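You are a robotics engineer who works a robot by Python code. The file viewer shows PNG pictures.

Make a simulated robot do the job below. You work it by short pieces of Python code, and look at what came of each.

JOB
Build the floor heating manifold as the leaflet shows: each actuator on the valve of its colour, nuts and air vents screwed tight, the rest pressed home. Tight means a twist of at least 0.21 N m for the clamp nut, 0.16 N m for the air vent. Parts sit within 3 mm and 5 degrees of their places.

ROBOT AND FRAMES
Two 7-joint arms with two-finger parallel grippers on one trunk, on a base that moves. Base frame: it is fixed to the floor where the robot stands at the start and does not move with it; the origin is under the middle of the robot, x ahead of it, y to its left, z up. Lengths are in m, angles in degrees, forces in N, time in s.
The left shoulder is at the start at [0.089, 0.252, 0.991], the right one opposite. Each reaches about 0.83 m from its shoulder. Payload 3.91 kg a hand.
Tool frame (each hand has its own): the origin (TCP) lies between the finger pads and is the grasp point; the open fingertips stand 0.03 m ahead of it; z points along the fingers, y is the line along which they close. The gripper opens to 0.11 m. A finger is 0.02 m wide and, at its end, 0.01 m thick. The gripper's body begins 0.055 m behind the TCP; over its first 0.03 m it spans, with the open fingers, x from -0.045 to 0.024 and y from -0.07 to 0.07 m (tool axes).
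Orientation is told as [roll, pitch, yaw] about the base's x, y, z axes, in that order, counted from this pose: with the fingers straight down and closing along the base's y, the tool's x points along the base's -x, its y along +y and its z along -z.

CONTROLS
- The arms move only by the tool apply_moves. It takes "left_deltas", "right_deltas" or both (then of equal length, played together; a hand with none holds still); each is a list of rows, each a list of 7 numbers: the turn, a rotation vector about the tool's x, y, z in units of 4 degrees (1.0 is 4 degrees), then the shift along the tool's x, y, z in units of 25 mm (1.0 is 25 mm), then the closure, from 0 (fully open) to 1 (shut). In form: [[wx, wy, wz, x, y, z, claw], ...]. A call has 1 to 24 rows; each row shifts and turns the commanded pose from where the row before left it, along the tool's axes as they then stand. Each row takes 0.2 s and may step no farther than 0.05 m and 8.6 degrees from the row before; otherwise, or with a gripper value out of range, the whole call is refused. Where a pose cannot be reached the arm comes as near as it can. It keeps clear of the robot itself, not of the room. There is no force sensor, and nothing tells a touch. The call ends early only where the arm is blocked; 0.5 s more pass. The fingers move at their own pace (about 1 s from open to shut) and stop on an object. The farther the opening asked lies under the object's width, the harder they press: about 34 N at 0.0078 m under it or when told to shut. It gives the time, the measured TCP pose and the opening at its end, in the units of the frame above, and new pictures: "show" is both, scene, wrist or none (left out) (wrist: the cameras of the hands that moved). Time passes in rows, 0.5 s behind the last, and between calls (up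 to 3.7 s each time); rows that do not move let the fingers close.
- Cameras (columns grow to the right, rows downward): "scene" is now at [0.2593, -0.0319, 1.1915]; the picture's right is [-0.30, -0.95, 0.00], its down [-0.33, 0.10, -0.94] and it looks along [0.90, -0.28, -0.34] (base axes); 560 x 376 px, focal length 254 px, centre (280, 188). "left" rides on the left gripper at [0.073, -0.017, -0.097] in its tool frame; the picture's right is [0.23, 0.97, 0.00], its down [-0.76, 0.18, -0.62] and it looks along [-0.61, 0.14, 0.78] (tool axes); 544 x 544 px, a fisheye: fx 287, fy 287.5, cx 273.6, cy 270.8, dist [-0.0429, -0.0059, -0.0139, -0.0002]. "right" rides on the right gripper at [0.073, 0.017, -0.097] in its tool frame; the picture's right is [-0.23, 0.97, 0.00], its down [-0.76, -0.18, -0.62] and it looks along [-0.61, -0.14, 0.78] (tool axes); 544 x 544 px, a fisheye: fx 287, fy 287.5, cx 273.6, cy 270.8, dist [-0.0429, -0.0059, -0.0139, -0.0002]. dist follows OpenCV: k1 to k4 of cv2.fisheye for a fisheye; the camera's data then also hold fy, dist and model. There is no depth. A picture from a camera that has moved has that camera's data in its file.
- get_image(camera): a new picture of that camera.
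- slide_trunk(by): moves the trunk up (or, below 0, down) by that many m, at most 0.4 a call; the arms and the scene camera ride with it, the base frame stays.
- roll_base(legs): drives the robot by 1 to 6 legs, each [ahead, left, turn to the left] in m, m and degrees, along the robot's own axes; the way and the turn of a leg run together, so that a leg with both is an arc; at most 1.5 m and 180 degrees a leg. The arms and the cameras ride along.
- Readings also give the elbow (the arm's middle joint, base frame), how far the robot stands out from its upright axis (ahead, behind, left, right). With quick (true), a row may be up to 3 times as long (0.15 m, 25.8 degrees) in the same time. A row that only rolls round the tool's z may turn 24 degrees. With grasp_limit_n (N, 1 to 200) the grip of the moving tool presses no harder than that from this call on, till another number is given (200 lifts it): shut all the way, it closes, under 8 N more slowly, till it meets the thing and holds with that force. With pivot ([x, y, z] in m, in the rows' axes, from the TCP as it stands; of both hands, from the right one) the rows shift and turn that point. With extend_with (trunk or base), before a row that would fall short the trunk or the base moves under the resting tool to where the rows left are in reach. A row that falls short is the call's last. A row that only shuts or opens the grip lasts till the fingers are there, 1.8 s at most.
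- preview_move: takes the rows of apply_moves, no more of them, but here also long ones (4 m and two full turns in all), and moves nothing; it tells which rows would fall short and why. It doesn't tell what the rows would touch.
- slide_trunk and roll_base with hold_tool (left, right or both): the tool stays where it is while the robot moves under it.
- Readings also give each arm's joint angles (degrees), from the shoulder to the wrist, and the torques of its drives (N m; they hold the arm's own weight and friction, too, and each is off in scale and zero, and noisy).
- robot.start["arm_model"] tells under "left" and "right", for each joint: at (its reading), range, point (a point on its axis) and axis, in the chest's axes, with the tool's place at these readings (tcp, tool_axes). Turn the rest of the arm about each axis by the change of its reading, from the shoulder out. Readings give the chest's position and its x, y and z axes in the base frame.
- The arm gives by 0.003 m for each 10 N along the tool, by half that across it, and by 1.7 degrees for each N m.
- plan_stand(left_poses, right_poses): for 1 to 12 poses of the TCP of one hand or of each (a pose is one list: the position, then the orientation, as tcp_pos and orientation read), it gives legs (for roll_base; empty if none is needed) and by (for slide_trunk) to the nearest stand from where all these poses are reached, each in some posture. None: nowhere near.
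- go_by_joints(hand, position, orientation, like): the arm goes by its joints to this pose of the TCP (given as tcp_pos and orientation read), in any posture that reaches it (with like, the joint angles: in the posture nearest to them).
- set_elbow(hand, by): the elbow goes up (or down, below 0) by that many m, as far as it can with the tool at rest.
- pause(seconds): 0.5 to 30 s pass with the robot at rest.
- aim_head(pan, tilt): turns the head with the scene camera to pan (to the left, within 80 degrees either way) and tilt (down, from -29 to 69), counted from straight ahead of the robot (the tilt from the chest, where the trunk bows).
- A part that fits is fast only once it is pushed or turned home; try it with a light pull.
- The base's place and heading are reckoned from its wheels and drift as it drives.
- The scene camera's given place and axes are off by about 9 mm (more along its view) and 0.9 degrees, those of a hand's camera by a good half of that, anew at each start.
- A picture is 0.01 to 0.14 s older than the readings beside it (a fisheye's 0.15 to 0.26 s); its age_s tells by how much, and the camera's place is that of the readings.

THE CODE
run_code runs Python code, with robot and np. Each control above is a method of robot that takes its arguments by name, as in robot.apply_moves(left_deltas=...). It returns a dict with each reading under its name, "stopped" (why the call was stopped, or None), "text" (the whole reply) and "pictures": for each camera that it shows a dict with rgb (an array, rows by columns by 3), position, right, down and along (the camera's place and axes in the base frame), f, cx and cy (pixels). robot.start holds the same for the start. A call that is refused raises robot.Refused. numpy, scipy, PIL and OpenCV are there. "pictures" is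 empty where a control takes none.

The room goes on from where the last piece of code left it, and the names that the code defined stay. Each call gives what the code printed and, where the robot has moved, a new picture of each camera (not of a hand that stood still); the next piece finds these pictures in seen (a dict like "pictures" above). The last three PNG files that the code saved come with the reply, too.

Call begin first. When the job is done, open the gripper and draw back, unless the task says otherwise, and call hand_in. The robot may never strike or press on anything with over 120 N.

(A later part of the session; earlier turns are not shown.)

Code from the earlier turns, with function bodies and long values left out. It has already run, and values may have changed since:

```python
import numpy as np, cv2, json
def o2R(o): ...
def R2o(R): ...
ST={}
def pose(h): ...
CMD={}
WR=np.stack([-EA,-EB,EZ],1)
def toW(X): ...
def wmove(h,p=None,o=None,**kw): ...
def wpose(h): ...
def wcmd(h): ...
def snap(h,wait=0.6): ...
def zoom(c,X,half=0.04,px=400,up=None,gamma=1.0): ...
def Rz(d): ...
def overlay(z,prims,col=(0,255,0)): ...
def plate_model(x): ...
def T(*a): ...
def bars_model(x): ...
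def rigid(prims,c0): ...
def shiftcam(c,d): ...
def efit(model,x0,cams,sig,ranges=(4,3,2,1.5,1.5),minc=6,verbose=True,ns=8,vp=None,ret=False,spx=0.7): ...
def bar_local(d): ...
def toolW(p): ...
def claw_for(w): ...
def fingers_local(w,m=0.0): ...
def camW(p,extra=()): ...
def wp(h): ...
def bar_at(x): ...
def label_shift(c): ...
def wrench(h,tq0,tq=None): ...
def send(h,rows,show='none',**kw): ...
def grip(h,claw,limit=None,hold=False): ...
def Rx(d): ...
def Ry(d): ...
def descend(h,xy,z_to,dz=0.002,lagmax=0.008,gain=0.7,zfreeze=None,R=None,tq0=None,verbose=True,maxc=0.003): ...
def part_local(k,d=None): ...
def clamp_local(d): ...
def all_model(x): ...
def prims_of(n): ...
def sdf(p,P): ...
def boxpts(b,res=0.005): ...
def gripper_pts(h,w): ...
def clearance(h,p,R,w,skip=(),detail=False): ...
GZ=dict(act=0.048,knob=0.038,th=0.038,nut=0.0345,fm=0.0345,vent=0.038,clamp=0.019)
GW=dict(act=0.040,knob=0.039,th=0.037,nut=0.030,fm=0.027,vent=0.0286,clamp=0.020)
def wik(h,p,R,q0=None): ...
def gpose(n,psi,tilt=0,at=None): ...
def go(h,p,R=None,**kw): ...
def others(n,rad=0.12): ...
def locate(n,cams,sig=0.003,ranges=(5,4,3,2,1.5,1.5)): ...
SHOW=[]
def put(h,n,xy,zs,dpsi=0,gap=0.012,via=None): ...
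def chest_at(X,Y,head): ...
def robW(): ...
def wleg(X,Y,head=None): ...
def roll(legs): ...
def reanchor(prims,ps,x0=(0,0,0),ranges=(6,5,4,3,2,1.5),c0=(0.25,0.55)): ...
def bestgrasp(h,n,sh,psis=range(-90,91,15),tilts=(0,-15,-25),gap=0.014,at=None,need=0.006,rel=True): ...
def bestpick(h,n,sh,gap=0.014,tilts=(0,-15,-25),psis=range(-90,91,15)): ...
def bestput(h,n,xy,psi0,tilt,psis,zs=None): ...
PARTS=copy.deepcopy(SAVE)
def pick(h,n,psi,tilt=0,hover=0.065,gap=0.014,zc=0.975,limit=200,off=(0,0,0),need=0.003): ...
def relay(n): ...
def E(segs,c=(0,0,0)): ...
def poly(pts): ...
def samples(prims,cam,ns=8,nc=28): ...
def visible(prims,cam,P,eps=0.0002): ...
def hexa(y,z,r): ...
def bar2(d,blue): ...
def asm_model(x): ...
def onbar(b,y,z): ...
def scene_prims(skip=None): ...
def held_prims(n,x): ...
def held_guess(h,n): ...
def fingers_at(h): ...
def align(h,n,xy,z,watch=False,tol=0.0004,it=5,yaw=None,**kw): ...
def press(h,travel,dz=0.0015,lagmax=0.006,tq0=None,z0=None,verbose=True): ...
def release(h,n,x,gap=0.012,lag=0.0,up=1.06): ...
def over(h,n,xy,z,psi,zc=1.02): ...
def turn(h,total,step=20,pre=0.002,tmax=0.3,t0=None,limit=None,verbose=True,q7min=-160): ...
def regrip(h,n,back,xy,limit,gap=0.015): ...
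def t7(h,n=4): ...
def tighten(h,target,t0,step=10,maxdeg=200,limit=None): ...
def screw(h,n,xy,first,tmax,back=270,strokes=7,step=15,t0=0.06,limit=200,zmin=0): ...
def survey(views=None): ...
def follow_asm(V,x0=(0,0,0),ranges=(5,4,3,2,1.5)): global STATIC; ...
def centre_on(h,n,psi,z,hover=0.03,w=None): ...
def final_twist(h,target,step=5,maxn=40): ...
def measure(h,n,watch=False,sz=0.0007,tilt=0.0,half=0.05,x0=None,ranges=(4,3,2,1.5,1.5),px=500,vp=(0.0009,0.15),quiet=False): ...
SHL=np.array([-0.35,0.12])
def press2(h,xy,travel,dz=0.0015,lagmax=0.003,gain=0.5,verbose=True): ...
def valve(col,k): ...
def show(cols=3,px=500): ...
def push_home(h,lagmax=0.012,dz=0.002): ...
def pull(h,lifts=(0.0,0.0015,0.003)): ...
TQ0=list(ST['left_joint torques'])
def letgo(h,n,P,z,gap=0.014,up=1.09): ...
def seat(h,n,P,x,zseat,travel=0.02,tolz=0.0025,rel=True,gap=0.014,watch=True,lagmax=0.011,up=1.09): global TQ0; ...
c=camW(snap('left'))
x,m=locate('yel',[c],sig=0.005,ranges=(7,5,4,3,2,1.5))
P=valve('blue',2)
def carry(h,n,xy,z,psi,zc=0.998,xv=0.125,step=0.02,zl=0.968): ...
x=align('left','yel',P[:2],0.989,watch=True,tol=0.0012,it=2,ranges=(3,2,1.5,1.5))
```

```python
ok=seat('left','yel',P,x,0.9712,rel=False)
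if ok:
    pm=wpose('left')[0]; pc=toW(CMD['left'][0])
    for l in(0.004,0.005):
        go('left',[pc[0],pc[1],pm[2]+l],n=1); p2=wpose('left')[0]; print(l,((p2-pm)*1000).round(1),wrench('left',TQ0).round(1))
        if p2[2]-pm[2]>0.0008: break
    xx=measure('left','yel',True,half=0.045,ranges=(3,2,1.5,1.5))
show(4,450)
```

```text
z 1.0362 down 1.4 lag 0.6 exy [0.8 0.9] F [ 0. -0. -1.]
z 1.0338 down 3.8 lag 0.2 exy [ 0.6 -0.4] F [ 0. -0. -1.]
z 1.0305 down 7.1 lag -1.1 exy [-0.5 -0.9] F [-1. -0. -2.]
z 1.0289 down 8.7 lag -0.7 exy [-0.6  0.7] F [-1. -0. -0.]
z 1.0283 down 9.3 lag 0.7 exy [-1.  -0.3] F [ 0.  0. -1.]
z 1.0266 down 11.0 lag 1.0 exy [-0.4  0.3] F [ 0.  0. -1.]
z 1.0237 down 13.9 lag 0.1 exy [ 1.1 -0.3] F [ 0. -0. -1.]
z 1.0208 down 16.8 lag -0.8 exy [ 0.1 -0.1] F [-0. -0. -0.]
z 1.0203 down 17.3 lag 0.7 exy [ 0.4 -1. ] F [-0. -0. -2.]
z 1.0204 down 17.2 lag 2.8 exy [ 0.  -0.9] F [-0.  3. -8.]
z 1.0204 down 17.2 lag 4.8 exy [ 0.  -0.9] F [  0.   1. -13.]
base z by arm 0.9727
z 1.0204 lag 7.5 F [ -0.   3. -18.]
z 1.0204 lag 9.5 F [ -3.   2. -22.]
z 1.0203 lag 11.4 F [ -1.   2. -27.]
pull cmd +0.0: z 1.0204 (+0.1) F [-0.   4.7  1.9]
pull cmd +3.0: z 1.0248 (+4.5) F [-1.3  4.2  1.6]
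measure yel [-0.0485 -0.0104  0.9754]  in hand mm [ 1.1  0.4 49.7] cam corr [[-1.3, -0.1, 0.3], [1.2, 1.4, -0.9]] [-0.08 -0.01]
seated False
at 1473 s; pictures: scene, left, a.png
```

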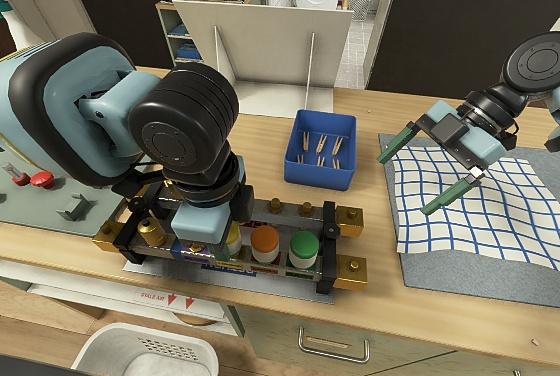

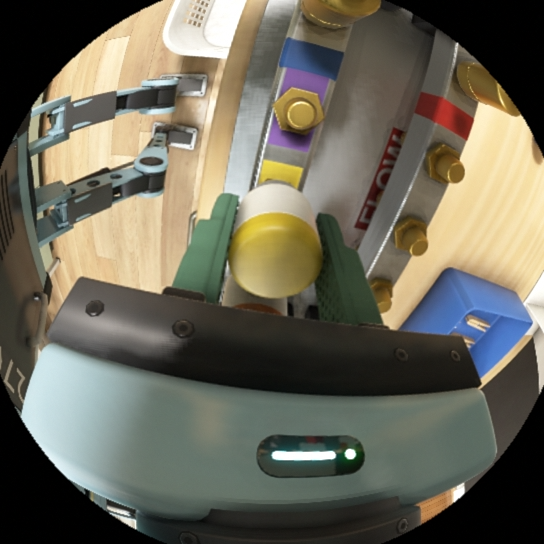

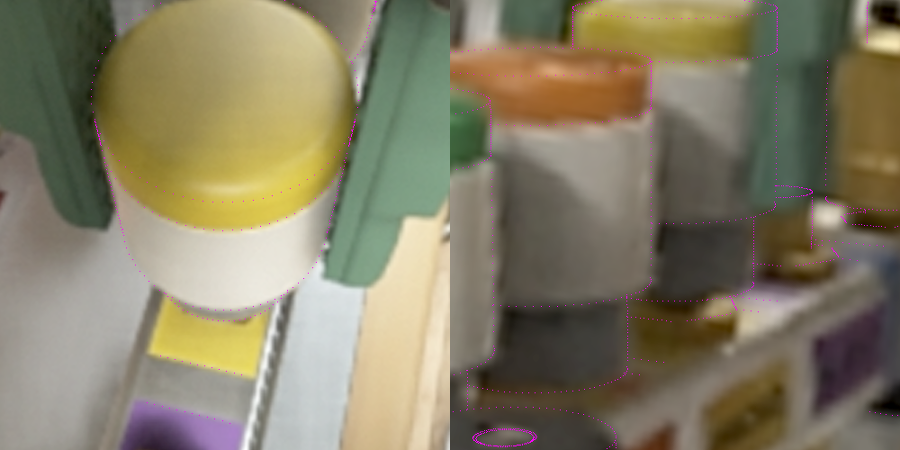

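```python
pm=wpose('left')[0]; go('left',[pm[0],pm[1],1.019],step=0.003)
push_home('left',0.017)
pull('left',(0.0,0.003,0.0045))
xx=measure('left','yel',True,half=0.045,ranges=(3,2,1.5,1.5)); show(4,450)
```

```text
z 1.0199 lag 2.9 F [-0.  5. -7.]
z 1.0199 lag 4.9 F [  0.   4. -13.]
z 1.0199 lag 6.9 F [  0.   3. -18.]
z 1.0199 lag 8.9 F [  1.   2. -23.]
z 1.0198 lag 10.8 F [  1.   2. -28.]
z 1.0198 lag 12.8 F [ -1.   1. -33.]
z 1.0198 lag 14.8 F [ -1.   0. -38.]
z 1.0197 lag 16.7 F [ -1.  -0. -42.]
z 1.0196 lag 18.6 F [ -0.  -1. -45.]
pull cmd +0.0: z 1.0203 (+0.7) F [-2.1  4.8 -0.6]
pull cmd +3.0: z 1.0234 (+3.8) F [-1.6  5.3  1.6]
pull cmd +4.5: z 1.0245 (+4.9) F [-2.3  5.6  1.4]
measure yel [-0.0482 -0.0105  0.9762]  in hand mm [ 0.2  0.9 48.6] cam corr [[-1.5, -0.2, 0.3], [1.0, 1.5, -0.7]] [-0.01 -0.01]
at 1480 s; pictures: scene, a.png
```

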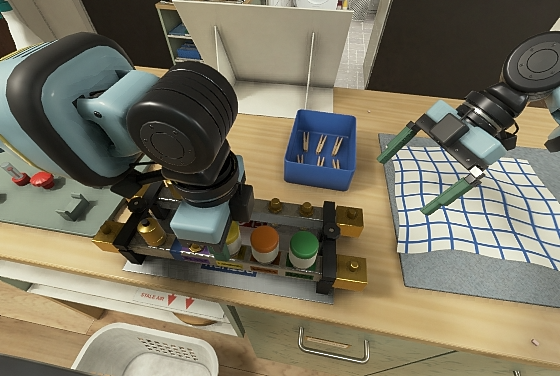

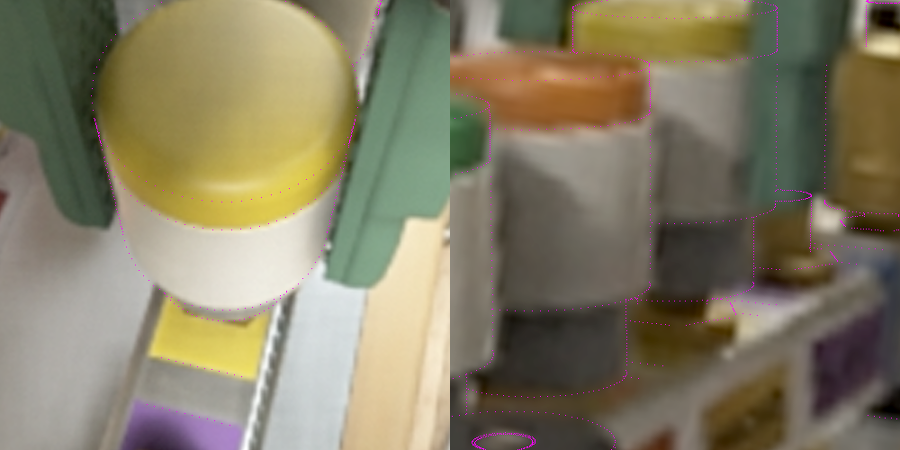

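```python
pm=wpose('left')[0]; go('left',[pm[0],pm[1],1.018],step=0.003)
letgo('left','yel',P,0.9712,up=1.075)
def grab_on(h,n,P,psi=-90,dzg=None,gap=0.014,z0=0.9712,limit=200):
    k=PARTS[n]['k']; dzg=GZ[k] if dzg is None else dzg; R=o2R([0,0,psi]); p=np.array([P[0]+0.0008,P[1],z0+dzg]); pc=toW(CMD[h][0])
    go(h,[p[0],p[1],max(pc[2],p[2]+0.04)],R,claw=claw_for(GW[k]+gap),step=0.02); go(h,p+[0,0,0.01],R,step=0.012); err=wpose(h)[0]-toW(CMD[h][0]); go(h,p-0.5*err,R,step=0.005)
    w=grip(h,1.0,limit=limit,hold=True); q=PARTS[n]; t,Rt=wpose(h)[0],WR.T@pose(h)[1]
    q['rel']=Rt.T@(np.r_[P[:2],z0]-t); q['rel'][1]=0; q['Rg']=R; q['dz']=t[2]-z0; q['held']=h; print('at',t,'cmd',wcmd(h)[0])
def pull2(h,lifts=(0.002,0.0035,0.005,0.0065)):
    pm=wpose(h)[0]; pc=toW(CMD[h][0])
    for l in lifts:
        go(h,[pc[0],pc[1],pm[2]+l],step=0.008); p2=wpose(h)[0]; print('pull +%.1f'%(l*1000),((p2-pm)*1000).round(1),wrench(h,TQ0).round(1))
        if p2[2]-pm[2]>0.0012: break
    return p2[2]-pm[2]
grab_on('left','ora',valve('blue',1)); TQ0=list(ST['left_joint torques'])
pull2('left')
xx=measure('left','ora',True,half=0.06,ranges=(3,2,1.5,1.5)); show(4,500)
```

```text
grip left 0.0534 None
grip left 0.039 None
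at [-0.0475 -0.0673  1.0206] cmd [-0.0475 -0.0695  1.0199]
pull +2.0 [0. 0. 0.] [-0.7  1.   7.3]
pull +3.5 [0. 0. 0.] [-1.1  1.4 12.3]
pull +5.0 [-1.2  1.7  5.5] [1.2 0.2 1.8]
measure ora [-0.0486 -0.0674  0.9763]  in hand mm [-1.3 -0.1 49.2] cam corr [[0.2, -0.4, -0.3], [0.9, 1.6, -0.9]] [ 0.14 -0.01]
at 1491 s; pictures: scene, left, a.png
```

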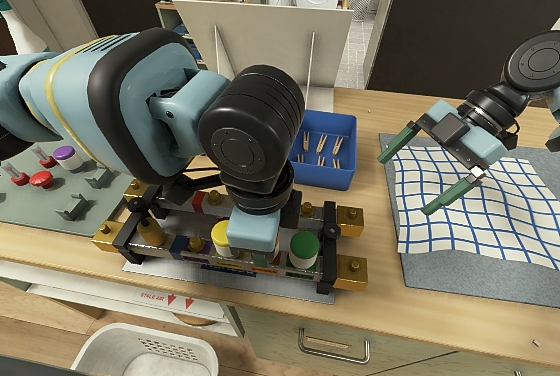

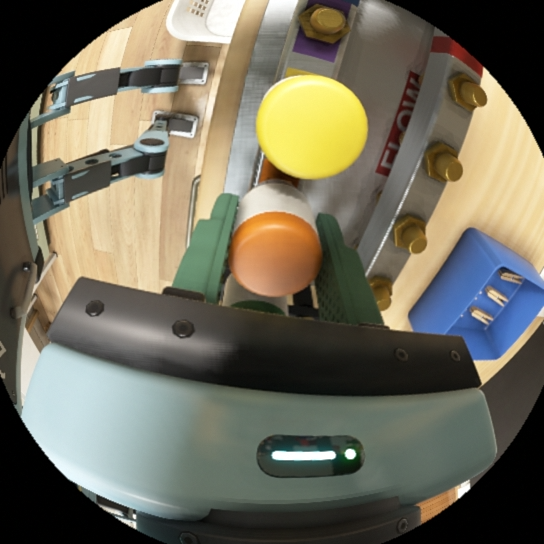

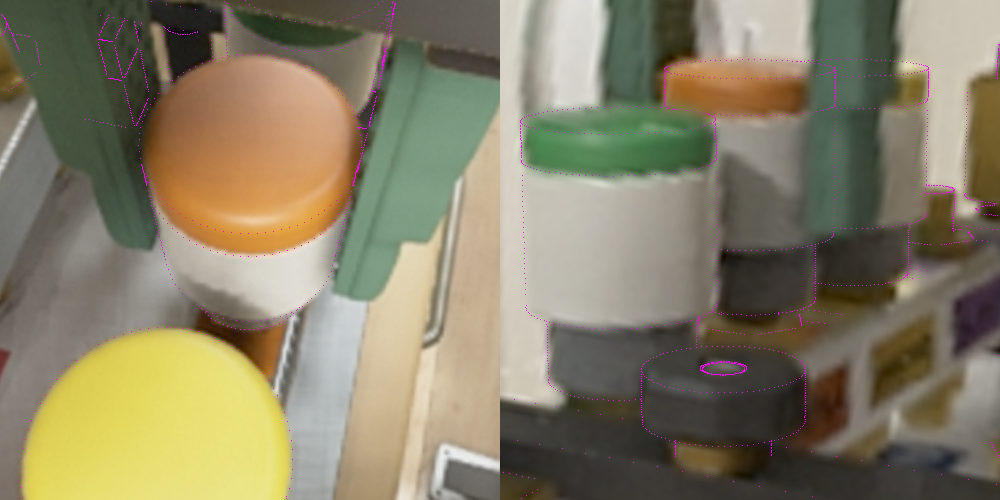

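```python
def fine(h,zend,dz=0.0007,lagmax=0.011):
    pc=toW(CMD[h][0]); log=[]
    while pc[2]>zend:
        pc[2]-=dz; wmove(h,pc,n=1,quiet=True); pm,o=wpose(h)
        log.append('cmd %.4f z %.4f lag %.1f xy %s o %s F %s'%(pc[2],pm[2],(pm[2]-pc[2])*1000,(pm[:2]*1000).round(1),o[:2].round(1),wrench(h,TQ0).round(0)))
        if pm[2]-pc[2]>lagmax: break
    print('\n'.join(log))
fine('left',1.005,0.001)
pull2('left',(0.0,0.002,0.003))
```

```text
cmd 1.0246 z 1.0256 lag 1.0 xy [-47.3 -66.3] o [0.3 0. ] F [ 0. -1. -1.]
cmd 1.0236 z 1.0255 lag 1.9 xy [-47.4 -66.3] o [0.3 0. ] F [-0. -0. -0.]
cmd 1.0226 z 1.0239 lag 1.3 xy [-46.9 -66.3] o [0.3 0. ] F [-0. -1. -2.]
cmd 1.0216 z 1.0230 lag 1.4 xy [-47.7 -66.9] o [0.3 0. ] F [-1. -0. -1.]
cmd 1.0206 z 1.0219 lag 1.3 xy [-47.2 -66.1] o [ 0.2 -0.1] F [-2. -0.  2.]
cmd 1.0196 z 1.0219 lag 2.3 xy [-47.2 -66.1] o [ 0.2 -0.1] F [-1. -0. -1.]
cmd 1.0186 z 1.0219 lag 3.3 xy [-47.2 -66.1] o [ 0.2 -0.1] F [-0. -1. -7.]
cmd 1.0176 z 1.0219 lag 4.3 xy [-47.2 -66.1] o [ 0.2 -0.1] F [-1. -1. -4.]
cmd 1.0166 z 1.0219 lag 5.3 xy [-47.3 -66.1] o [ 0.2 -0.1] F [ -0.  -1. -10.]
cmd 1.0156 z 1.0219 lag 6.3 xy [-47.3 -66.1] o [ 0.2 -0.1] F [ -0.  -2. -15.]
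cmd 1.0146 z 1.0219 lag 7.3 xy [-47.3 -66.1] o [ 0.3 -0.1] F [ -0.  -2. -17.]
cmd 1.0136 z 1.0219 lag 8.3 xy [-47.3 -66.1] o [ 0.3 -0.1] F [ -0.  -2. -20.]
cmd 1.0126 z 1.0219 lag 9.3 xy [-47.3 -66.1] o [ 0.2 -0.1] F [ -1.  -2. -18.]
cmd 1.0116 z 1.0219 lag 10.3 xy [-47.3 -66.1] o [ 0.3 -0.1] F [  0.  -3. -22.]
cmd 1.0106 z 1.0219 lag 11.3 xy [-47.3 -66.1] o [ 0.3 -0.1] F [ -0.  -3. -24.]
pull +0.0 [0. 0. 0.] [-0.  -0.4  1.9]
pull +2.0 [0. 0. 0.] [-1.4  1.   9.9]
pull +3.0 [0. 0. 0.] [-1.6  1.5 11.5]
at 1498 s; pictures: scene, left
```

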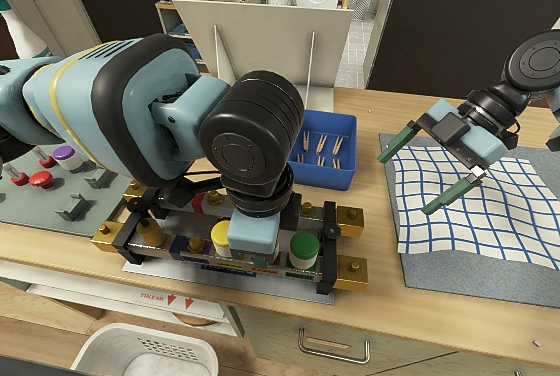

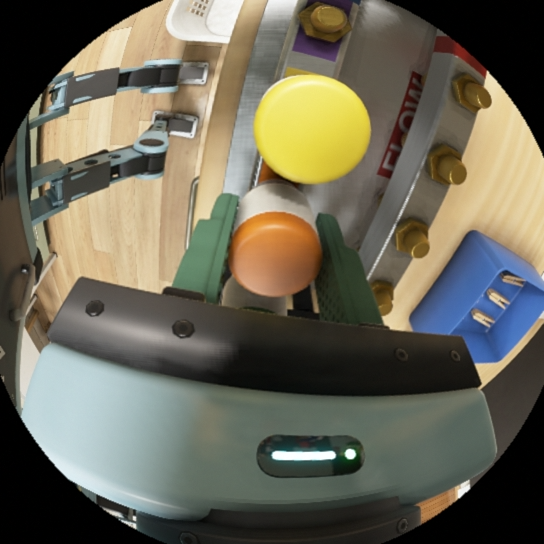

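```python
letgo('left','ora',valve('blue',1),0.9712,up=1.075)
grab_on('left','yel',valve('blue',2)); TQ0=list(ST['left_joint torques'])
fine('left',1.000,0.002,0.013)
pull2('left',(0.0,0.002,0.003))
xx=measure('left','yel',True,half=0.06,ranges=(3,2,1.5,1.5)); show(4,500)
```

```text
grip left 0.0532 None
grip left 0.0391 None
at [-0.0474 -0.0091  1.0193] cmd [-0.047  -0.0127  1.0193]
cmd 1.0173 z 1.0193 lag 2.0 xy [-47.4  -9.1] o [ 0.3 -0.3] F [ 1. -1. -7.]
cmd 1.0153 z 1.0193 lag 4.0 xy [-47.4  -9.1] o [ 0.3 -0.3] F [  2.  -1. -11.]
cmd 1.0133 z 1.0193 lag 6.0 xy [-47.4  -9.1] o [ 0.3 -0.3] F [  1.  -2. -17.]
cmd 1.0113 z 1.0193 lag 8.0 xy [-47.4  -9.1] o [ 0.3 -0.3] F [  2.  -2. -20.]
cmd 1.0093 z 1.0193 lag 10.0 xy [-47.4  -9.1] o [ 0.3 -0.3] F [  2.  -3. -27.]
cmd 1.0073 z 1.0193 lag 12.0 xy [-47.4  -9.1] o [ 0.3 -0.3] F [  4.  -3. -33.]
cmd 1.0053 z 1.0193 lag 14.0 xy [-47.4  -9.1] o [ 0.2 -0.4] F [  4.  -4. -37.]
pull +0.0 [0. 0. 0.] [ 0.2 -0.5 -0.3]
pull +2.0 [0. 0. 0.] [1.5 1.1 8.4]
pull +3.0 [0. 0. 0.] [ 2.1  1.6 12. ]
measure yel [-0.0487 -0.0113  0.9708]  in hand mm [-3.1 -0.8 48.6] cam corr [[-0.8, 0.9, 0.2], [0.3, 1.0, 0.2]] [0.07 0.01]
at 1511 s; pictures: scene, left, a.png
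```

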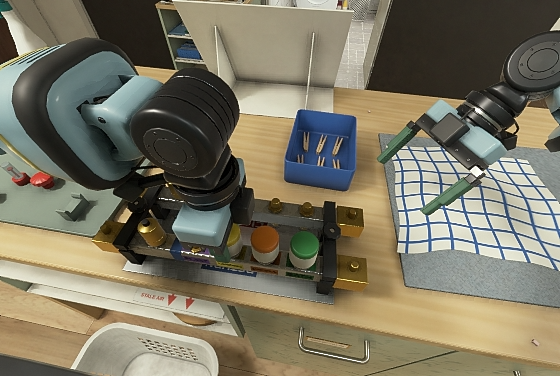

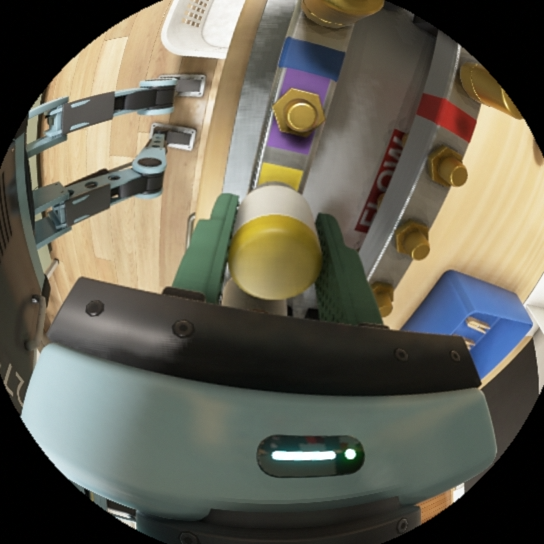

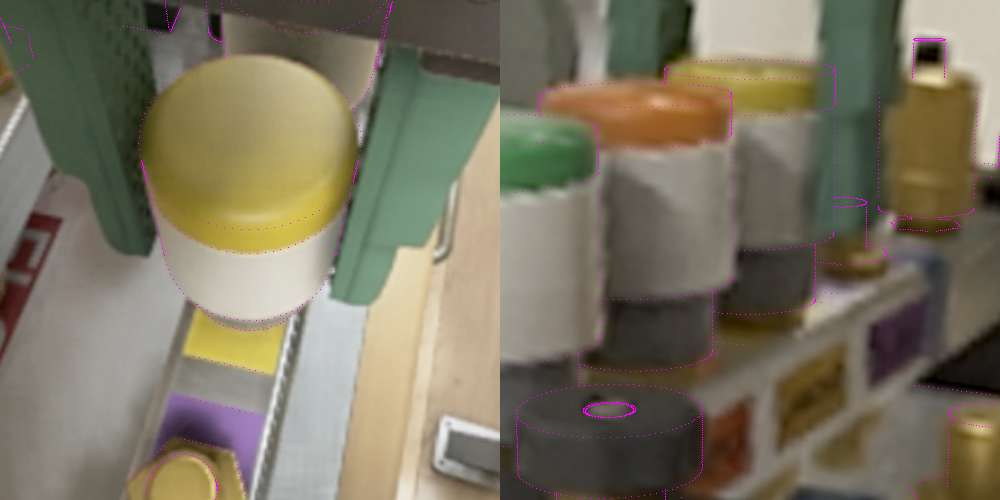

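```python
def letgo(h,n,P,z,gap=0.014,up=1.09,push=0.010):
    pm=wpose(h)[0]; pc=toW(CMD[h][0]); go(h,[pc[0],pc[1],pm[2]-push],step=0.004); print('last push F',wrench(h,TQ0).round(0)); go(h,[pc[0],pc[1],pm[2]-0.001],step=0.005)
    release(h,n,np.r_[P[:2],z],gap=gap,up=up)
def pull3(h,F=6.5):
    pm=wpose(h)[0]; pc=toW(CMD[h][0]); held=False
    for l in(-0.001,0.0005,0.0013,0.002,0.0027,0.0034,0.004):
        go(h,[pc[0],pc[1],pm[2]+l],step=0.004); p2=wpose(h)[0]; f=wrench(h,TQ0); print('pull %+.1f'%(l*1000),((p2-pm)*1000).round(1),f.round(1))
        if p2[2]-pm[2]>0.0014: break
        if f[2]>F: held=True; break
    return held
def seat(h,n,P,x,zseat,travel=0.02,tolz=0.0025,rel=True,gap=0.014,watch=True,lagmax=0.011,up=1.09):
    global TQ0
    TQ0=list(ST[h+'_joint torques']); hxy=wpose(h)[0][:2]+0.8*(P[:2]-x[:2])
    press2(h,hxy,travel,dz=0.002,lagmax=0.004)
    zb=wpose(h)[0][2]-PARTS[n]['dz']; print('base z by arm %.4f'%zb)
    if zb>zseat+0.006: print('NOT DOWN'); measure(h,n,watch,half=0.045,ranges=(3,2,1.5,1.5)); return False
    pm=wpose(h)[0]; pc=toW(CMD[h][0]); go(h,[0.5*(pm[0]+pc[0]),0.5*(pm[1]+pc[1]),pc[2]],n=1)
    push_home(h,lagmax); held=pull3(h)
    xx=measure(h,n,watch,half=0.045,ranges=(3,2,1.5,1.5))
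    ok=abs(xx[2]-zseat)<tolz and held and np.linalg.norm(xx[:2]-P[:2])<0.0025
    print('seated',ok)
    if ok and rel: letgo(h,n,P,zseat,gap=gap,up=up)
    return ok
letgo('left','yel',valve('blue',2),0.9712)
go('left',[0.12,0.2,1.09],[0,0,-20],step=0.03)
b=bestpick('left','pur',SHL,tilts=(0,)); print(b)
pick('left','pur',b[0],zc=0.968)
P=valve('blue',3)
carry('left','pur',P[:2],0.991,-90)
x=align('left','pur',P[:2],0.989,watch=True,tol=0.0012,it=2,ranges=(3,2,1.5,1.5))
print(wpose('left')); show(3,450)
```

```text
last push F [  6.  -3. -25.]
grip left 0.0529 None
(17, 0, 0.0137, array([107.,  67., -88.,  70.,  89., -86.,  21.]))
pur clearance (np.float64(0.0159132450494804), 'fm1')
locate pur [0.1266 0.417 ] shift mm [ 0.3 -2. ]
at grasp: off mm [-0.1 -0.   0.4]
grip left 0.0393 None
measure pur [-0.0499  0.0488  0.993 ]  in hand mm [ 0.  -0.  49.1] cam corr [[-0.2, -0.8, 0.8], [-0.8, 1.3, 0.2]] [-0.01 -0.05]
  error mm [ 1.27 -3.38 -4.04] yaw 0
measure pur [-0.0484  0.0448  0.9893]  in hand mm [-0.1  0.3 48.5] cam corr [[0.2, -1.6, -0.4], [-0.7, 1.2, 0.2]] [ 0.13 -0.03]
  error mm [-0.2   0.68 -0.3 ] yaw 0
(array([-0.0488,  0.0457,  1.0388]), array([ -0.1   ,  -0.4   , -90.3166]))
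at 1537 s; pictures: scene, left, a.png
```

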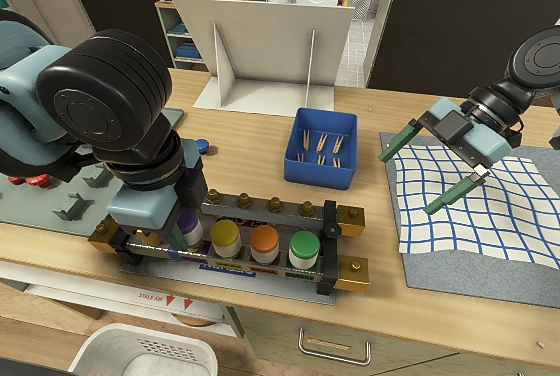

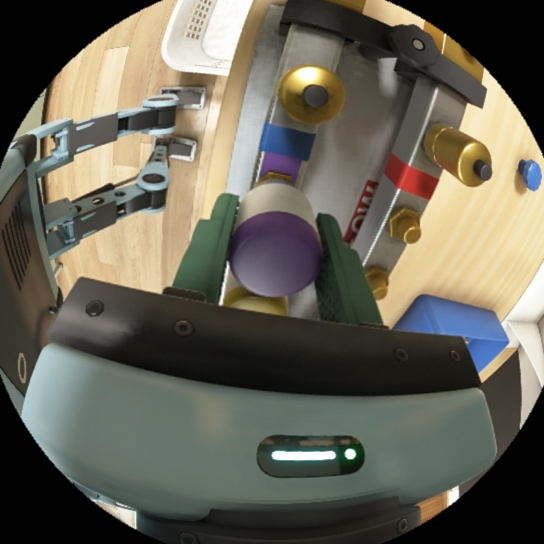

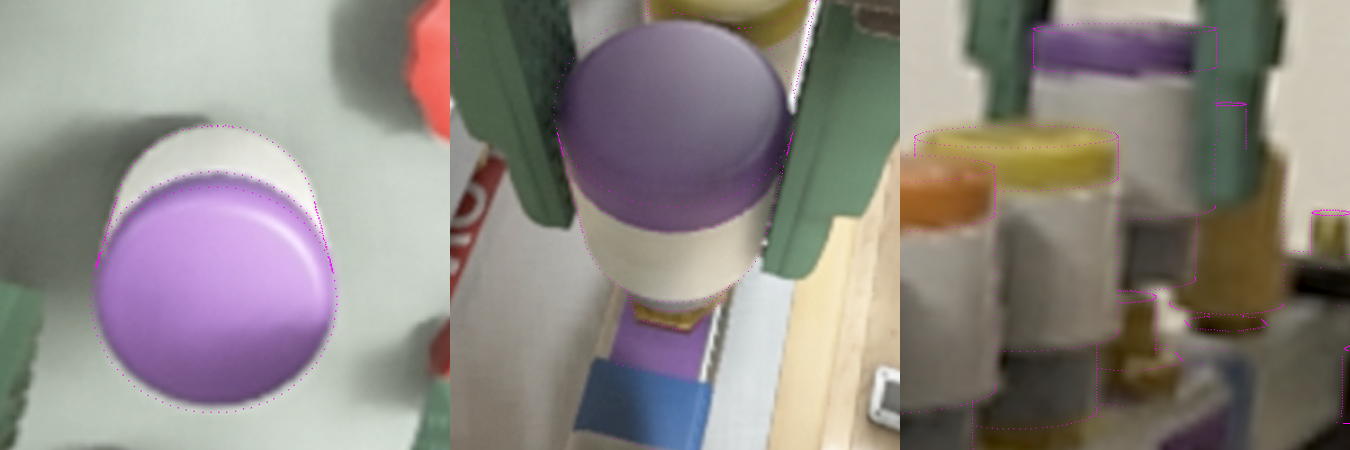

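```python
ok=seat('left','pur',P,x,0.9712,travel=0.022,lagmax=0.012); show(3,450)
for n in('fm1','fm2','fm3','fm4'): print(n,PARTS[n]['p'],bestpick('left',n,SHL,tilts=(0,)))
```

```text
z 1.0354 down 3.4 lag -1.4 exy [-0.2 -1.2] F [ 0. -0. -1.]
z 1.0331 down 5.7 lag -1.7 exy [0.9 0.1] F [-0. -0. -0.]
z 1.0329 down 5.9 lag 0.1 exy [1.3 0.8] F [-0. -0. -1.]
z 1.0300 down 8.8 lag -0.8 exy [ 0.6 -1. ] F [-2.  0. -1.]
z 1.0273 down 11.5 lag -1.5 exy [-0.2 -0.6] F [-4.  1. -2.]
z 1.0247 down 14.1 lag -2.1 exy [ 1.  -1.2] F [-4.  3. -1.]
z 1.0261 down 12.7 lag 1.3 exy [ 0.3 -1.4] F [-6.  2. -3.]
z 1.0222 down 16.6 lag -0.6 exy [ 1.2 -0.4] F [-5.  4. -3.]
z 1.0205 down 18.3 lag -0.3 exy [ 0.2 -1.1] F [-7.  5. -2.]
z 1.0205 down 18.3 lag 1.7 exy [ 0.1 -1.1] F [-10.   6.  -7.]
z 1.0205 down 18.3 lag 3.7 exy [ 0.1 -1.1] F [ -9.   5. -13.]
z 1.0204 down 18.4 lag 5.6 exy [ 0.1 -1.1] F [ -8.   5. -19.]
base z by arm 0.9710
z 1.0204 lag 10.0 F [ -6.   5. -23.]
z 1.0204 lag 12.0 F [ -5.   4. -29.]
pull -1.0 [-0.   0.1  0. ] [-7.5  6.9  0.4]
pull +0.5 [-0.   0.1  0. ] [-7.7  6.2  6.7]
measure pur [-0.0485  0.045   0.9711]  in hand mm [ 0.2 -0.1 49.1] cam corr [[-0.1, -1.1, 0.3], [-0.8, 1.1, 0.3]] [0.14 0.06]
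seated True
last push F [ -5.   4. -24.]
grip left 0.0528 None
fm1 [0.1692 0.3646 0.903 ] (25, 0, 0.014, array([108.,  58., -88.,  67.,  89., -86.,  35.]))
fm2 [0.1288 0.4911 0.903 ] (38, 0, 0.014, array([108.,  64., -89.,  53.,  90., -86.,  27.]))
fm3 [0.0104 0.6055 0.903 ] (23, 0, np.float64(0.0107), array([107.,  80., -89.,  53.,  93., -84.,  -3.]))
fm4 [0.0704 0.5111 0.903 ] (103, 0, 0.0128, array([ -30.,  142.,  -25.,   66.,    0.,   51., -120.]))
at 1551 s; pictures: scene, left, a.png
```

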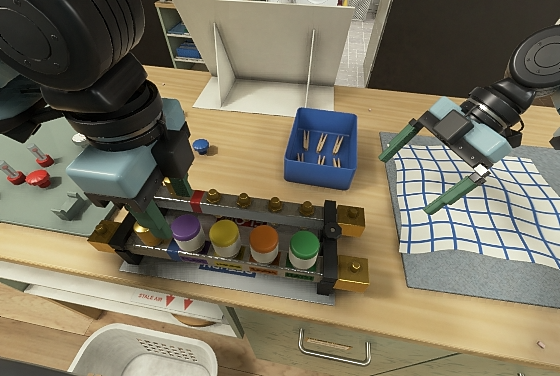

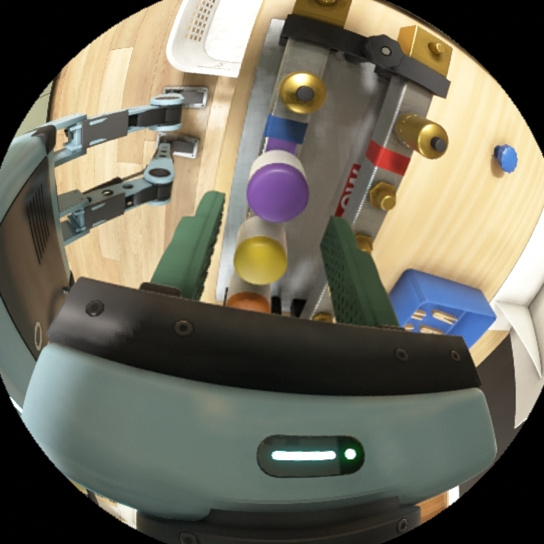

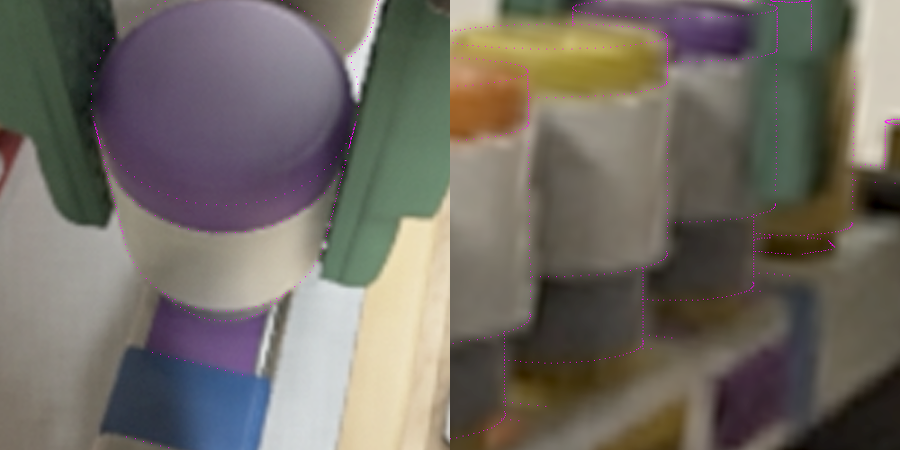

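```python
def press2(h,xy,travel,dz=0.0015,lagmax=0.003,gain=0.5,verbose=True,fb=0.007):
    pc=toW(CMD[h][0]); p0=wpose(h)[0]; tq0=list(ST[h+'_joint torques']); z_c=pc[2]; log=[]; c0=pc[:2].copy(); down=0; f=np.zeros(3)
    while z_c-pc[2]<travel+lagmax-1e-6:
        pm=wpose(h)[0]
        if down<fb: pc[:2]=c0+np.clip(pc[:2]+gain*(np.array(xy)-pm[:2])-c0,-0.003,0.003)
        elif np.linalg.norm(f[:2])>2.5: pc[:2]-=np.clip(f[:2]*0.00012,-0.0006,0.0006)
        pc[2]-=dz; wmove(h,pc,n=1,quiet=True); pm=wpose(h)[0]; down=p0[2]-pm[2]; lag=(z_c-pc[2])-down; f=wrench(h,tq0)
        log.append('z %.4f down %.1f lag %.1f exy %s F %s'%(pm[2],down*1000,lag*1000,((pm[:2]-xy)*1000).round(1),f.round(0)))
        if lag>lagmax: break
    if verbose: print('\n'.join(log))
    return down,lag
go('left',[0.12,0.2,1.09],[0,0,-20],step=0.03)
pick('left','fm1',25,zc=0.968)
P=valve('red',0)
carry('left','fm1',P[:2],0.991,-90)
x=align('left','fm1',P[:2],0.989,watch=True,tol=0.0012,it=2,ranges=(3,2,1.5,1.5),half=0.04)
print(wpose('left')); show(3,450)
```

```text
fm1 clearance (np.float64(0.0359867309674913), 'th1')
locate fm1 [0.1685 0.3642] shift mm [-0.7 -0.4]
at grasp: off mm [ 0.6 -0.1  0.1]
grip left 0.0258 None
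measure fm1 [ 0.0451 -0.122   0.9917]  in hand mm [ 0.2 -1.8 34.9] cam corr [[0.5, 0.1, -0.6], [0.1, 1.1, 0.2]] [0.16 0.08]
  error mm [ 3.07 -0.97 -2.72] yaw 0
measure fm1 [ 0.048  -0.122   0.9893]  in hand mm [ 0.9 -0.4 34.1] cam corr [[-0.2, -0.1, -0.6], [0.1, 1.0, 0.0]] [0.17 0.09]
  error mm [ 0.1  -0.96 -0.25] yaw 0
(array([ 0.0484, -0.1228,  1.024 ]), array([  0.1   ,  -0.1   , -90.4166]))
at 1573 s; pictures: scene, left, a.png
```

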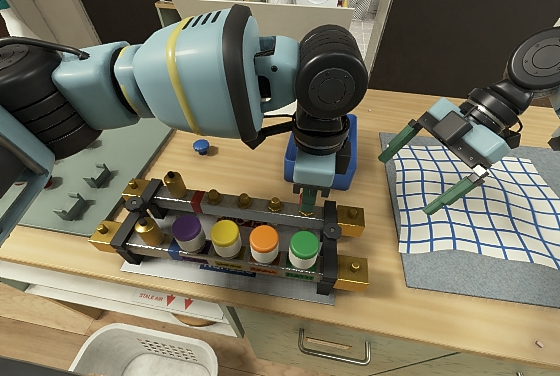

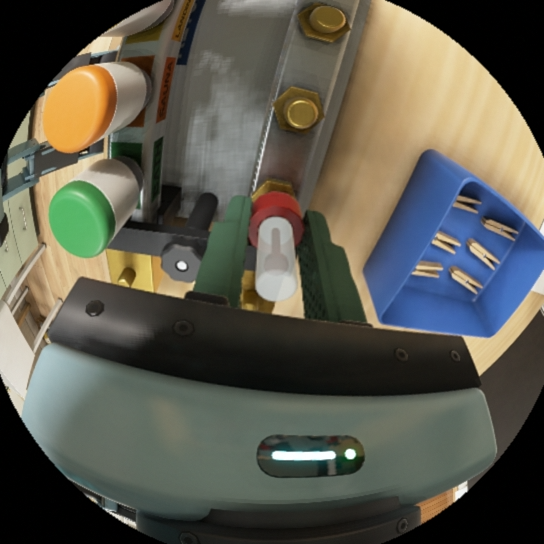

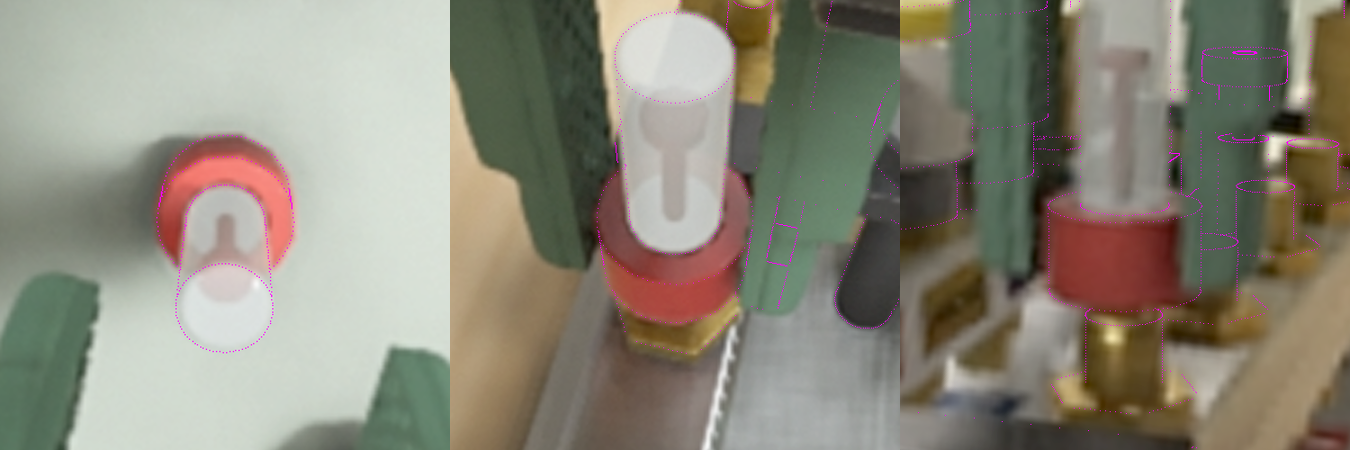

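```python
ok=seat('left','fm1',P,x,0.9712,travel=0.022,lagmax=0.011); show(3,450)
```

```text
z 1.0207 down 3.3 lag -1.3 exy [0.  0.5] F [-0. -0. -0.]
z 1.0205 down 3.5 lag 0.5 exy [-0.6 -0.1] F [ 0. -0. -1.]
z 1.0177 down 6.3 lag -0.3 exy [0.4 0.3] F [ 0. -0. -1.]
z 1.0167 down 7.3 lag 0.7 exy [-0.4 -0.4] F [ 0. -0. -0.]
z 1.0138 down 10.2 lag -0.2 exy [-0.3  1.6] F [-0. -0. -0.]
z 1.0127 down 11.3 lag 0.7 exy [0.  0.3] F [ 0. -0. -1.]
z 1.0099 down 14.1 lag -0.1 exy [-0.3 -0.1] F [ 0. -0. -1.]
z 1.0081 down 15.9 lag 0.1 exy [0.1 0.1] F [-0. -0. -0.]
z 1.0050 down 19.0 lag -1.0 exy [-0.8  0.1] F [-0. -0. -0.]
z 1.0049 down 19.1 lag 0.9 exy [-0.9  0. ] F [ 0. -0. -3.]
z 1.0049 down 19.1 lag 2.9 exy [-0.9  0. ] F [ 0. -1. -9.]
z 1.0049 down 19.1 lag 4.9 exy [-0.9  0. ] F [  1.  -2. -15.]
base z by arm 0.9703
z 1.0049 lag 8.0 F [ -2.   0. -17.]
z 1.0049 lag 10.0 F [ -3.   0. -20.]
z 1.0047 lag 11.8 F [ -1.  -1. -25.]
pull -1.0 [ 0.  -0.1 -0.2] [-2.4  2.3 -2.7]
pull +0.5 [ 0.   0.  -0.2] [-3.4  3.   3.2]
pull +1.3 [ 0.   0.  -0.2] [-2.8  2.5  1.6]
pull +2.0 [ 0.   0.  -0.2] [-6.   3.6  5.6]
pull +2.7 [ 0.   0.  -0.2] [-6.1  3.9  7.6]
measure fm1 [ 0.0477 -0.1228  0.9717]  in hand mm [ 0.6 -0.8 32.7] cam corr [[0.7, 0.3, -0.2], [1.2, 0.7, -0.3]] [ 0.24 -0.01]
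seated True
last push F [ -2.   1. -24.]
grip left 0.0402 None
at 1587 s; pictures: scene, left, a.png
```

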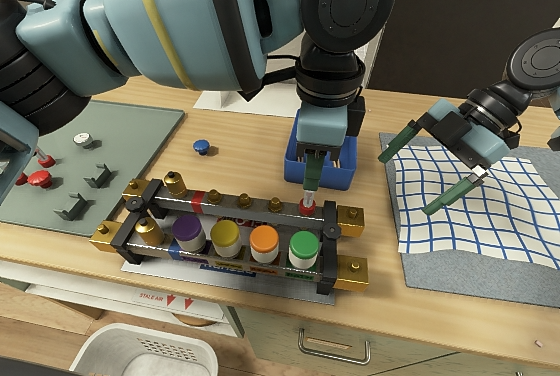

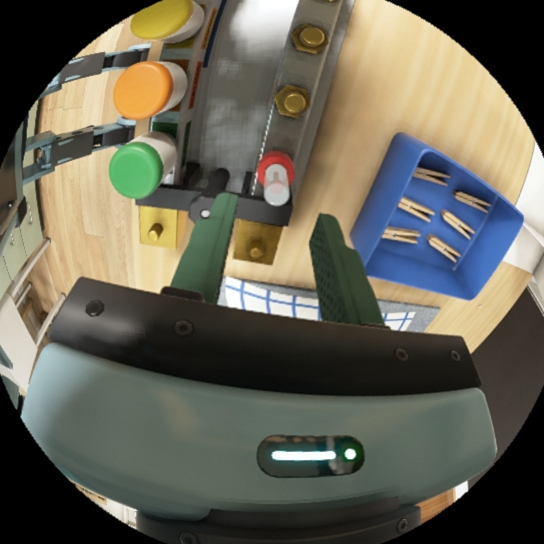

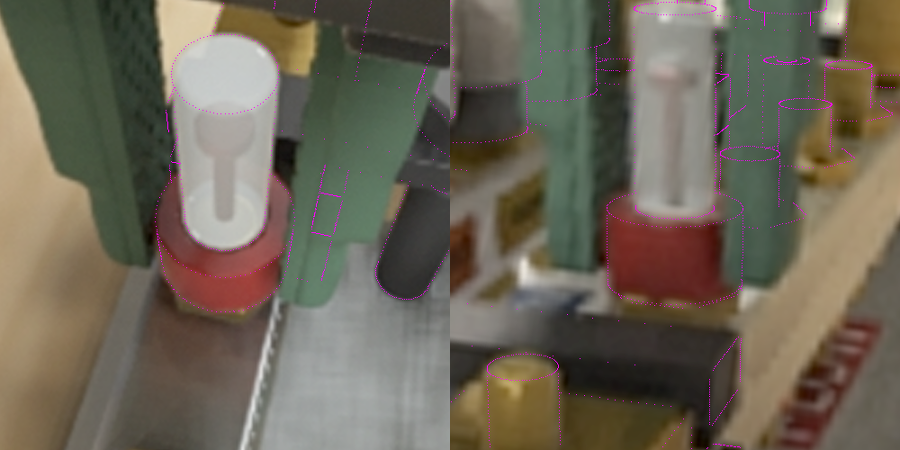

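```python
def fetch(n,P,psi_pick,psi=-90,z=0.989,half=0.04,zl=0.968):
    pc=toW(CMD['left'][0]); go('left',[0.12,0.2,1.09],[0,0,0.5*(psi_pick+wcmd('left')[1][2])],step=0.03)
    pick('left',n,psi_pick,zc=zl)
    carry('left',n,P[:2],z+0.002,psi,zl=zl)
    x=align('left',n,P[:2],z,watch=True,tol=0.0012,it=3,ranges=(3,2,1.5,1.5),half=half); return x
P=valve('red',1); x=fetch('fm2',P,38)
assert np.linalg.norm(x[:2]-P[:2])<0.0016
ok=seat('left','fm2',P,x,0.9712,travel=0.022,lagmax=0.011); show(5,380)
```

```text
fm2 clearance (np.float64(0.01711367028613495), 'fm4')
locate fm2 [0.128  0.4895] shift mm [-0.8 -1.6]
at grasp: off mm [ 1.2 -0.3  0.3]
grip left 0.0264 None
measure fm2 [ 0.0449 -0.065   0.9943]  in hand mm [-0.6 -0.3 34.1] cam corr [[0.6, 0.2, 0.6], [1.2, 1.6, -1.6]] [0.12 0.01]
  error mm [ 3.2  -1.61 -5.31] yaw 0
measure fm2 [ 0.0489 -0.0664  0.9879]  in hand mm [ 0.3 -0.9 33.1] cam corr [[0.8, -0.7, -1.0], [1.2, 1.7, -1.4]] [ 0.15 -0.01]
  error mm [-0.79 -0.29  1.06] yaw 0
z 1.0200 down 2.1 lag -0.1 exy [-1.3 -0.5] F [ 0. -0. -1.]
z 1.0181 down 4.0 lag 0.0 exy [ 0.4 -1.4] F [ 0. -0. -1.]
z 1.0168 down 5.3 lag 0.7 exy [0.  0.3] F [ 0.  0. -1.]
z 1.0144 down 7.7 lag 0.3 exy [ 0.7 -0.7] F [ 0.  0. -1.]
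z 1.0126 down 9.5 lag 0.5 exy [-0.7 -0.2] F [ 0.  0. -1.]
z 1.0108 down 11.3 lag 0.7 exy [-0.2  0.1] F [ 0.  0. -1.]
z 1.0092 down 12.9 lag 1.1 exy [-0.3  1.5] F [ 0. -0. -2.]
z 1.0075 down 14.6 lag 1.4 exy [-0.7 -0.5] F [-0. -0. -1.]
z 1.0054 down 16.7 lag 1.3 exy [ 0.2 -0.6] F [ 0.  1. -3.]
z 1.0054 down 16.7 lag 3.3 exy [ 0.2 -0.6] F [ 3. -0. -9.]
z 1.0054 down 16.7 lag 5.3 exy [ 0.1 -0.6] F [  1.  -1. -13.]
base z by arm 0.9701
z 1.0054 lag 8.4 F [ -2.  -0. -18.]
z 1.0053 lag 10.3 F [ -2.  -1. -22.]
z 1.0053 lag 12.3 F [ -2.  -1. -26.]
pull -1.0 [0. 0. 0.] [-3.3  2.6  2.2]
pull +0.5 [0. 0. 0.] [-3.9  3.2  5.3]
pull +1.3 [0. 0. 0.] [-4.5  5.5  7.3]
measure fm2 [ 0.0479 -0.0665  0.9712]  in hand mm [ 0.9 -1.5 34.7] cam corr [[0.6, -0.5, 0.6], [0.1, 0.9, -0.0]] [0.28 0.09]
seated True
last push F [ -3.   2. -19.]
grip left 0.0406 None
at 1625 s; pictures: scene, left, a.png
```

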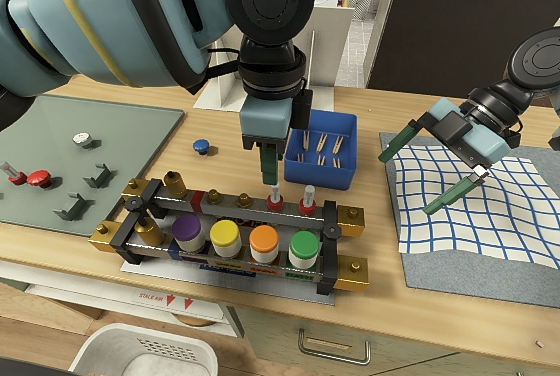

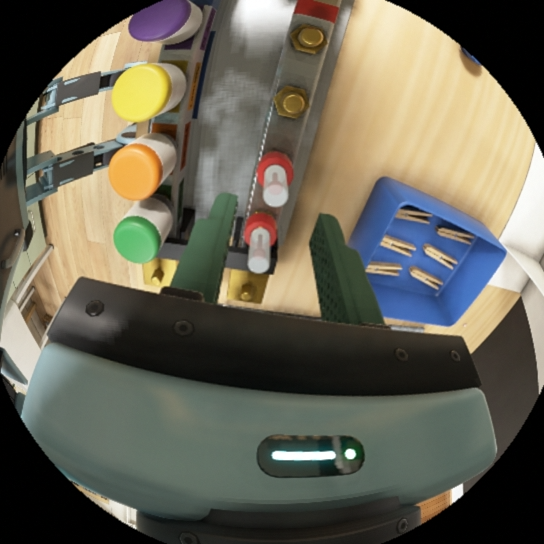

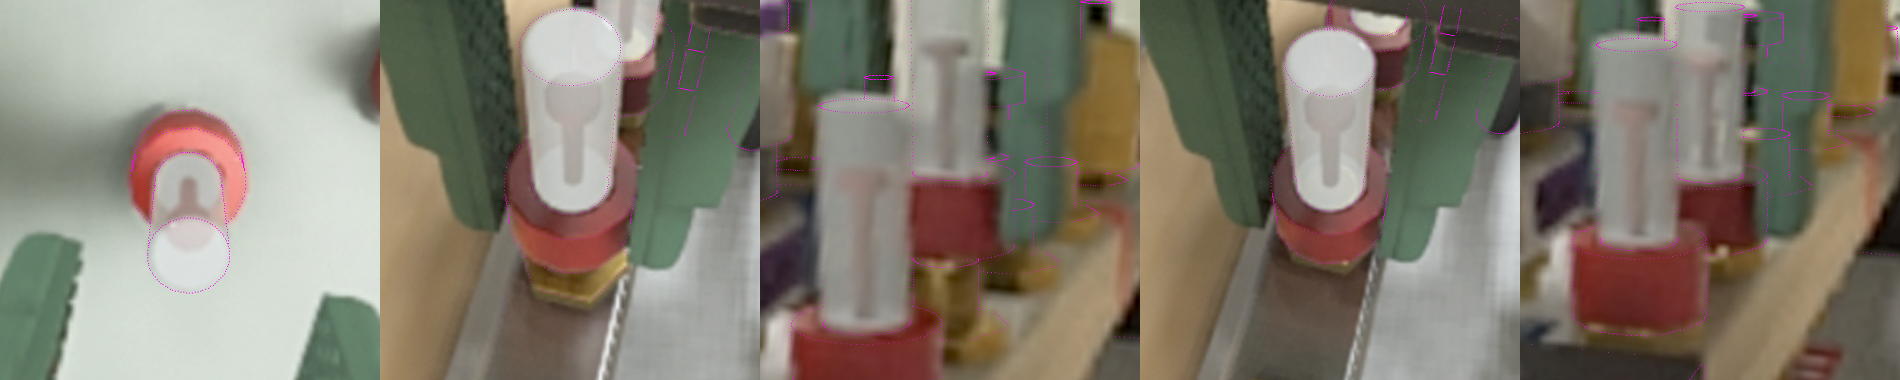

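```python
b=bestpick('left','fm4',SHL,tilts=(0,)); print(b)
P=valve('red',2); x=fetch('fm4',P,b[0] if b[0]<60 else b[0]-180 if b[0]>85 else b[0])
assert np.linalg.norm(x[:2]-P[:2])<0.0016
ok=seat('left','fm4',P,x,0.9712,travel=0.022,lagmax=0.012); show(5,380)
```

```text
(-47, 0, 0.0122, array([108.,  76., -90.,  66.,  91., -84., -56.]))
fm4 clearance (np.float64(0.0162980017655315), 'red')
locate fm4 [0.0703 0.5082] shift mm [-0.1 -2.9]
at grasp: off mm [2.3 2.  0.4]
grip left 0.0252 None
measure fm4 [ 0.0445 -0.0071  0.9927]  in hand mm [ 0.6  0.8 32.7] cam corr [[-0.2, 0.1, -0.8], [0.3, 0.7, -0.8]] [-0.03  0.02]
  error mm [ 3.52 -3.19 -3.66] yaw 0
measure fm4 [ 0.0488 -0.0099  0.9891]  in hand mm [ 3.1  0.3 35. ] cam corr [[0.5, -1.1, 0.7], [0.3, 0.8, -0.7]] [0.01 0.02]
  error mm [-0.71 -0.45 -0.15] yaw 0
z 1.0217 down 1.8 lag 0.2 exy [0.7 1.4] F [ 0. -0. -1.]
z 1.0195 down 4.0 lag 0.0 exy [0.6 0.5] F [-0. -1. -1.]
z 1.0179 down 5.6 lag 0.4 exy [ 0.3 -0. ] F [-0. -0. -1.]
z 1.0171 down 6.4 lag 1.6 exy [0.1 0.8] F [-0. -1. -1.]
z 1.0124 down 11.1 lag -1.1 exy [-0.2  0.2] F [-0. -2. -1.]
z 1.0130 down 10.5 lag 1.5 exy [-0.8  0.7] F [-2. -2. -1.]
z 1.0100 down 13.5 lag 0.5 exy [-0.5 -0.6] F [-1. -3. -2.]
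z 1.0071 down 16.4 lag -0.4 exy [0.1 0.1] F [-0. -1. -1.]
z 1.0055 down 18.0 lag 0.0 exy [-0.7  0. ] F [-0. -1. -1.]
z 1.0056 down 17.9 lag 2.1 exy [-0.6  0.4] F [-1. -1. -6.]
z 1.0056 down 17.9 lag 4.1 exy [-0.6  0.4] F [  1.  -2. -10.]
base z by arm 0.9705
z 1.0056 lag 7.1 F [ -4.  -0. -15.]
z 1.0056 lag 9.1 F [ -4.  -1. -19.]
z 1.0056 lag 11.1 F [ -4.  -2. -23.]
z 1.0056 lag 13.1 F [ -3.  -2. -28.]
pull -1.0 [0.1 0.  0. ] [-6.8  2.1  2.4]
pull +0.5 [0. 0. 0.] [-6.6  2.5  3.3]
pull +1.3 [0. 0. 0.] [-7.   2.8  5.9]
pull +2.0 [0.1 0.  0. ] [-7.1  3.1  8. ]
measure fm4 [ 0.0472 -0.0105  0.9709]  in hand mm [ 1.6 -0.  34.1] cam corr [[0.2, -0.7, -0.3], [1.4, 0.2, 0.0]] [0.06 0.14]
seated True
last push F [ -4.  -1. -22.]
grip left 0.0391 None
at 1662 s; pictures: scene, left, a.png
```

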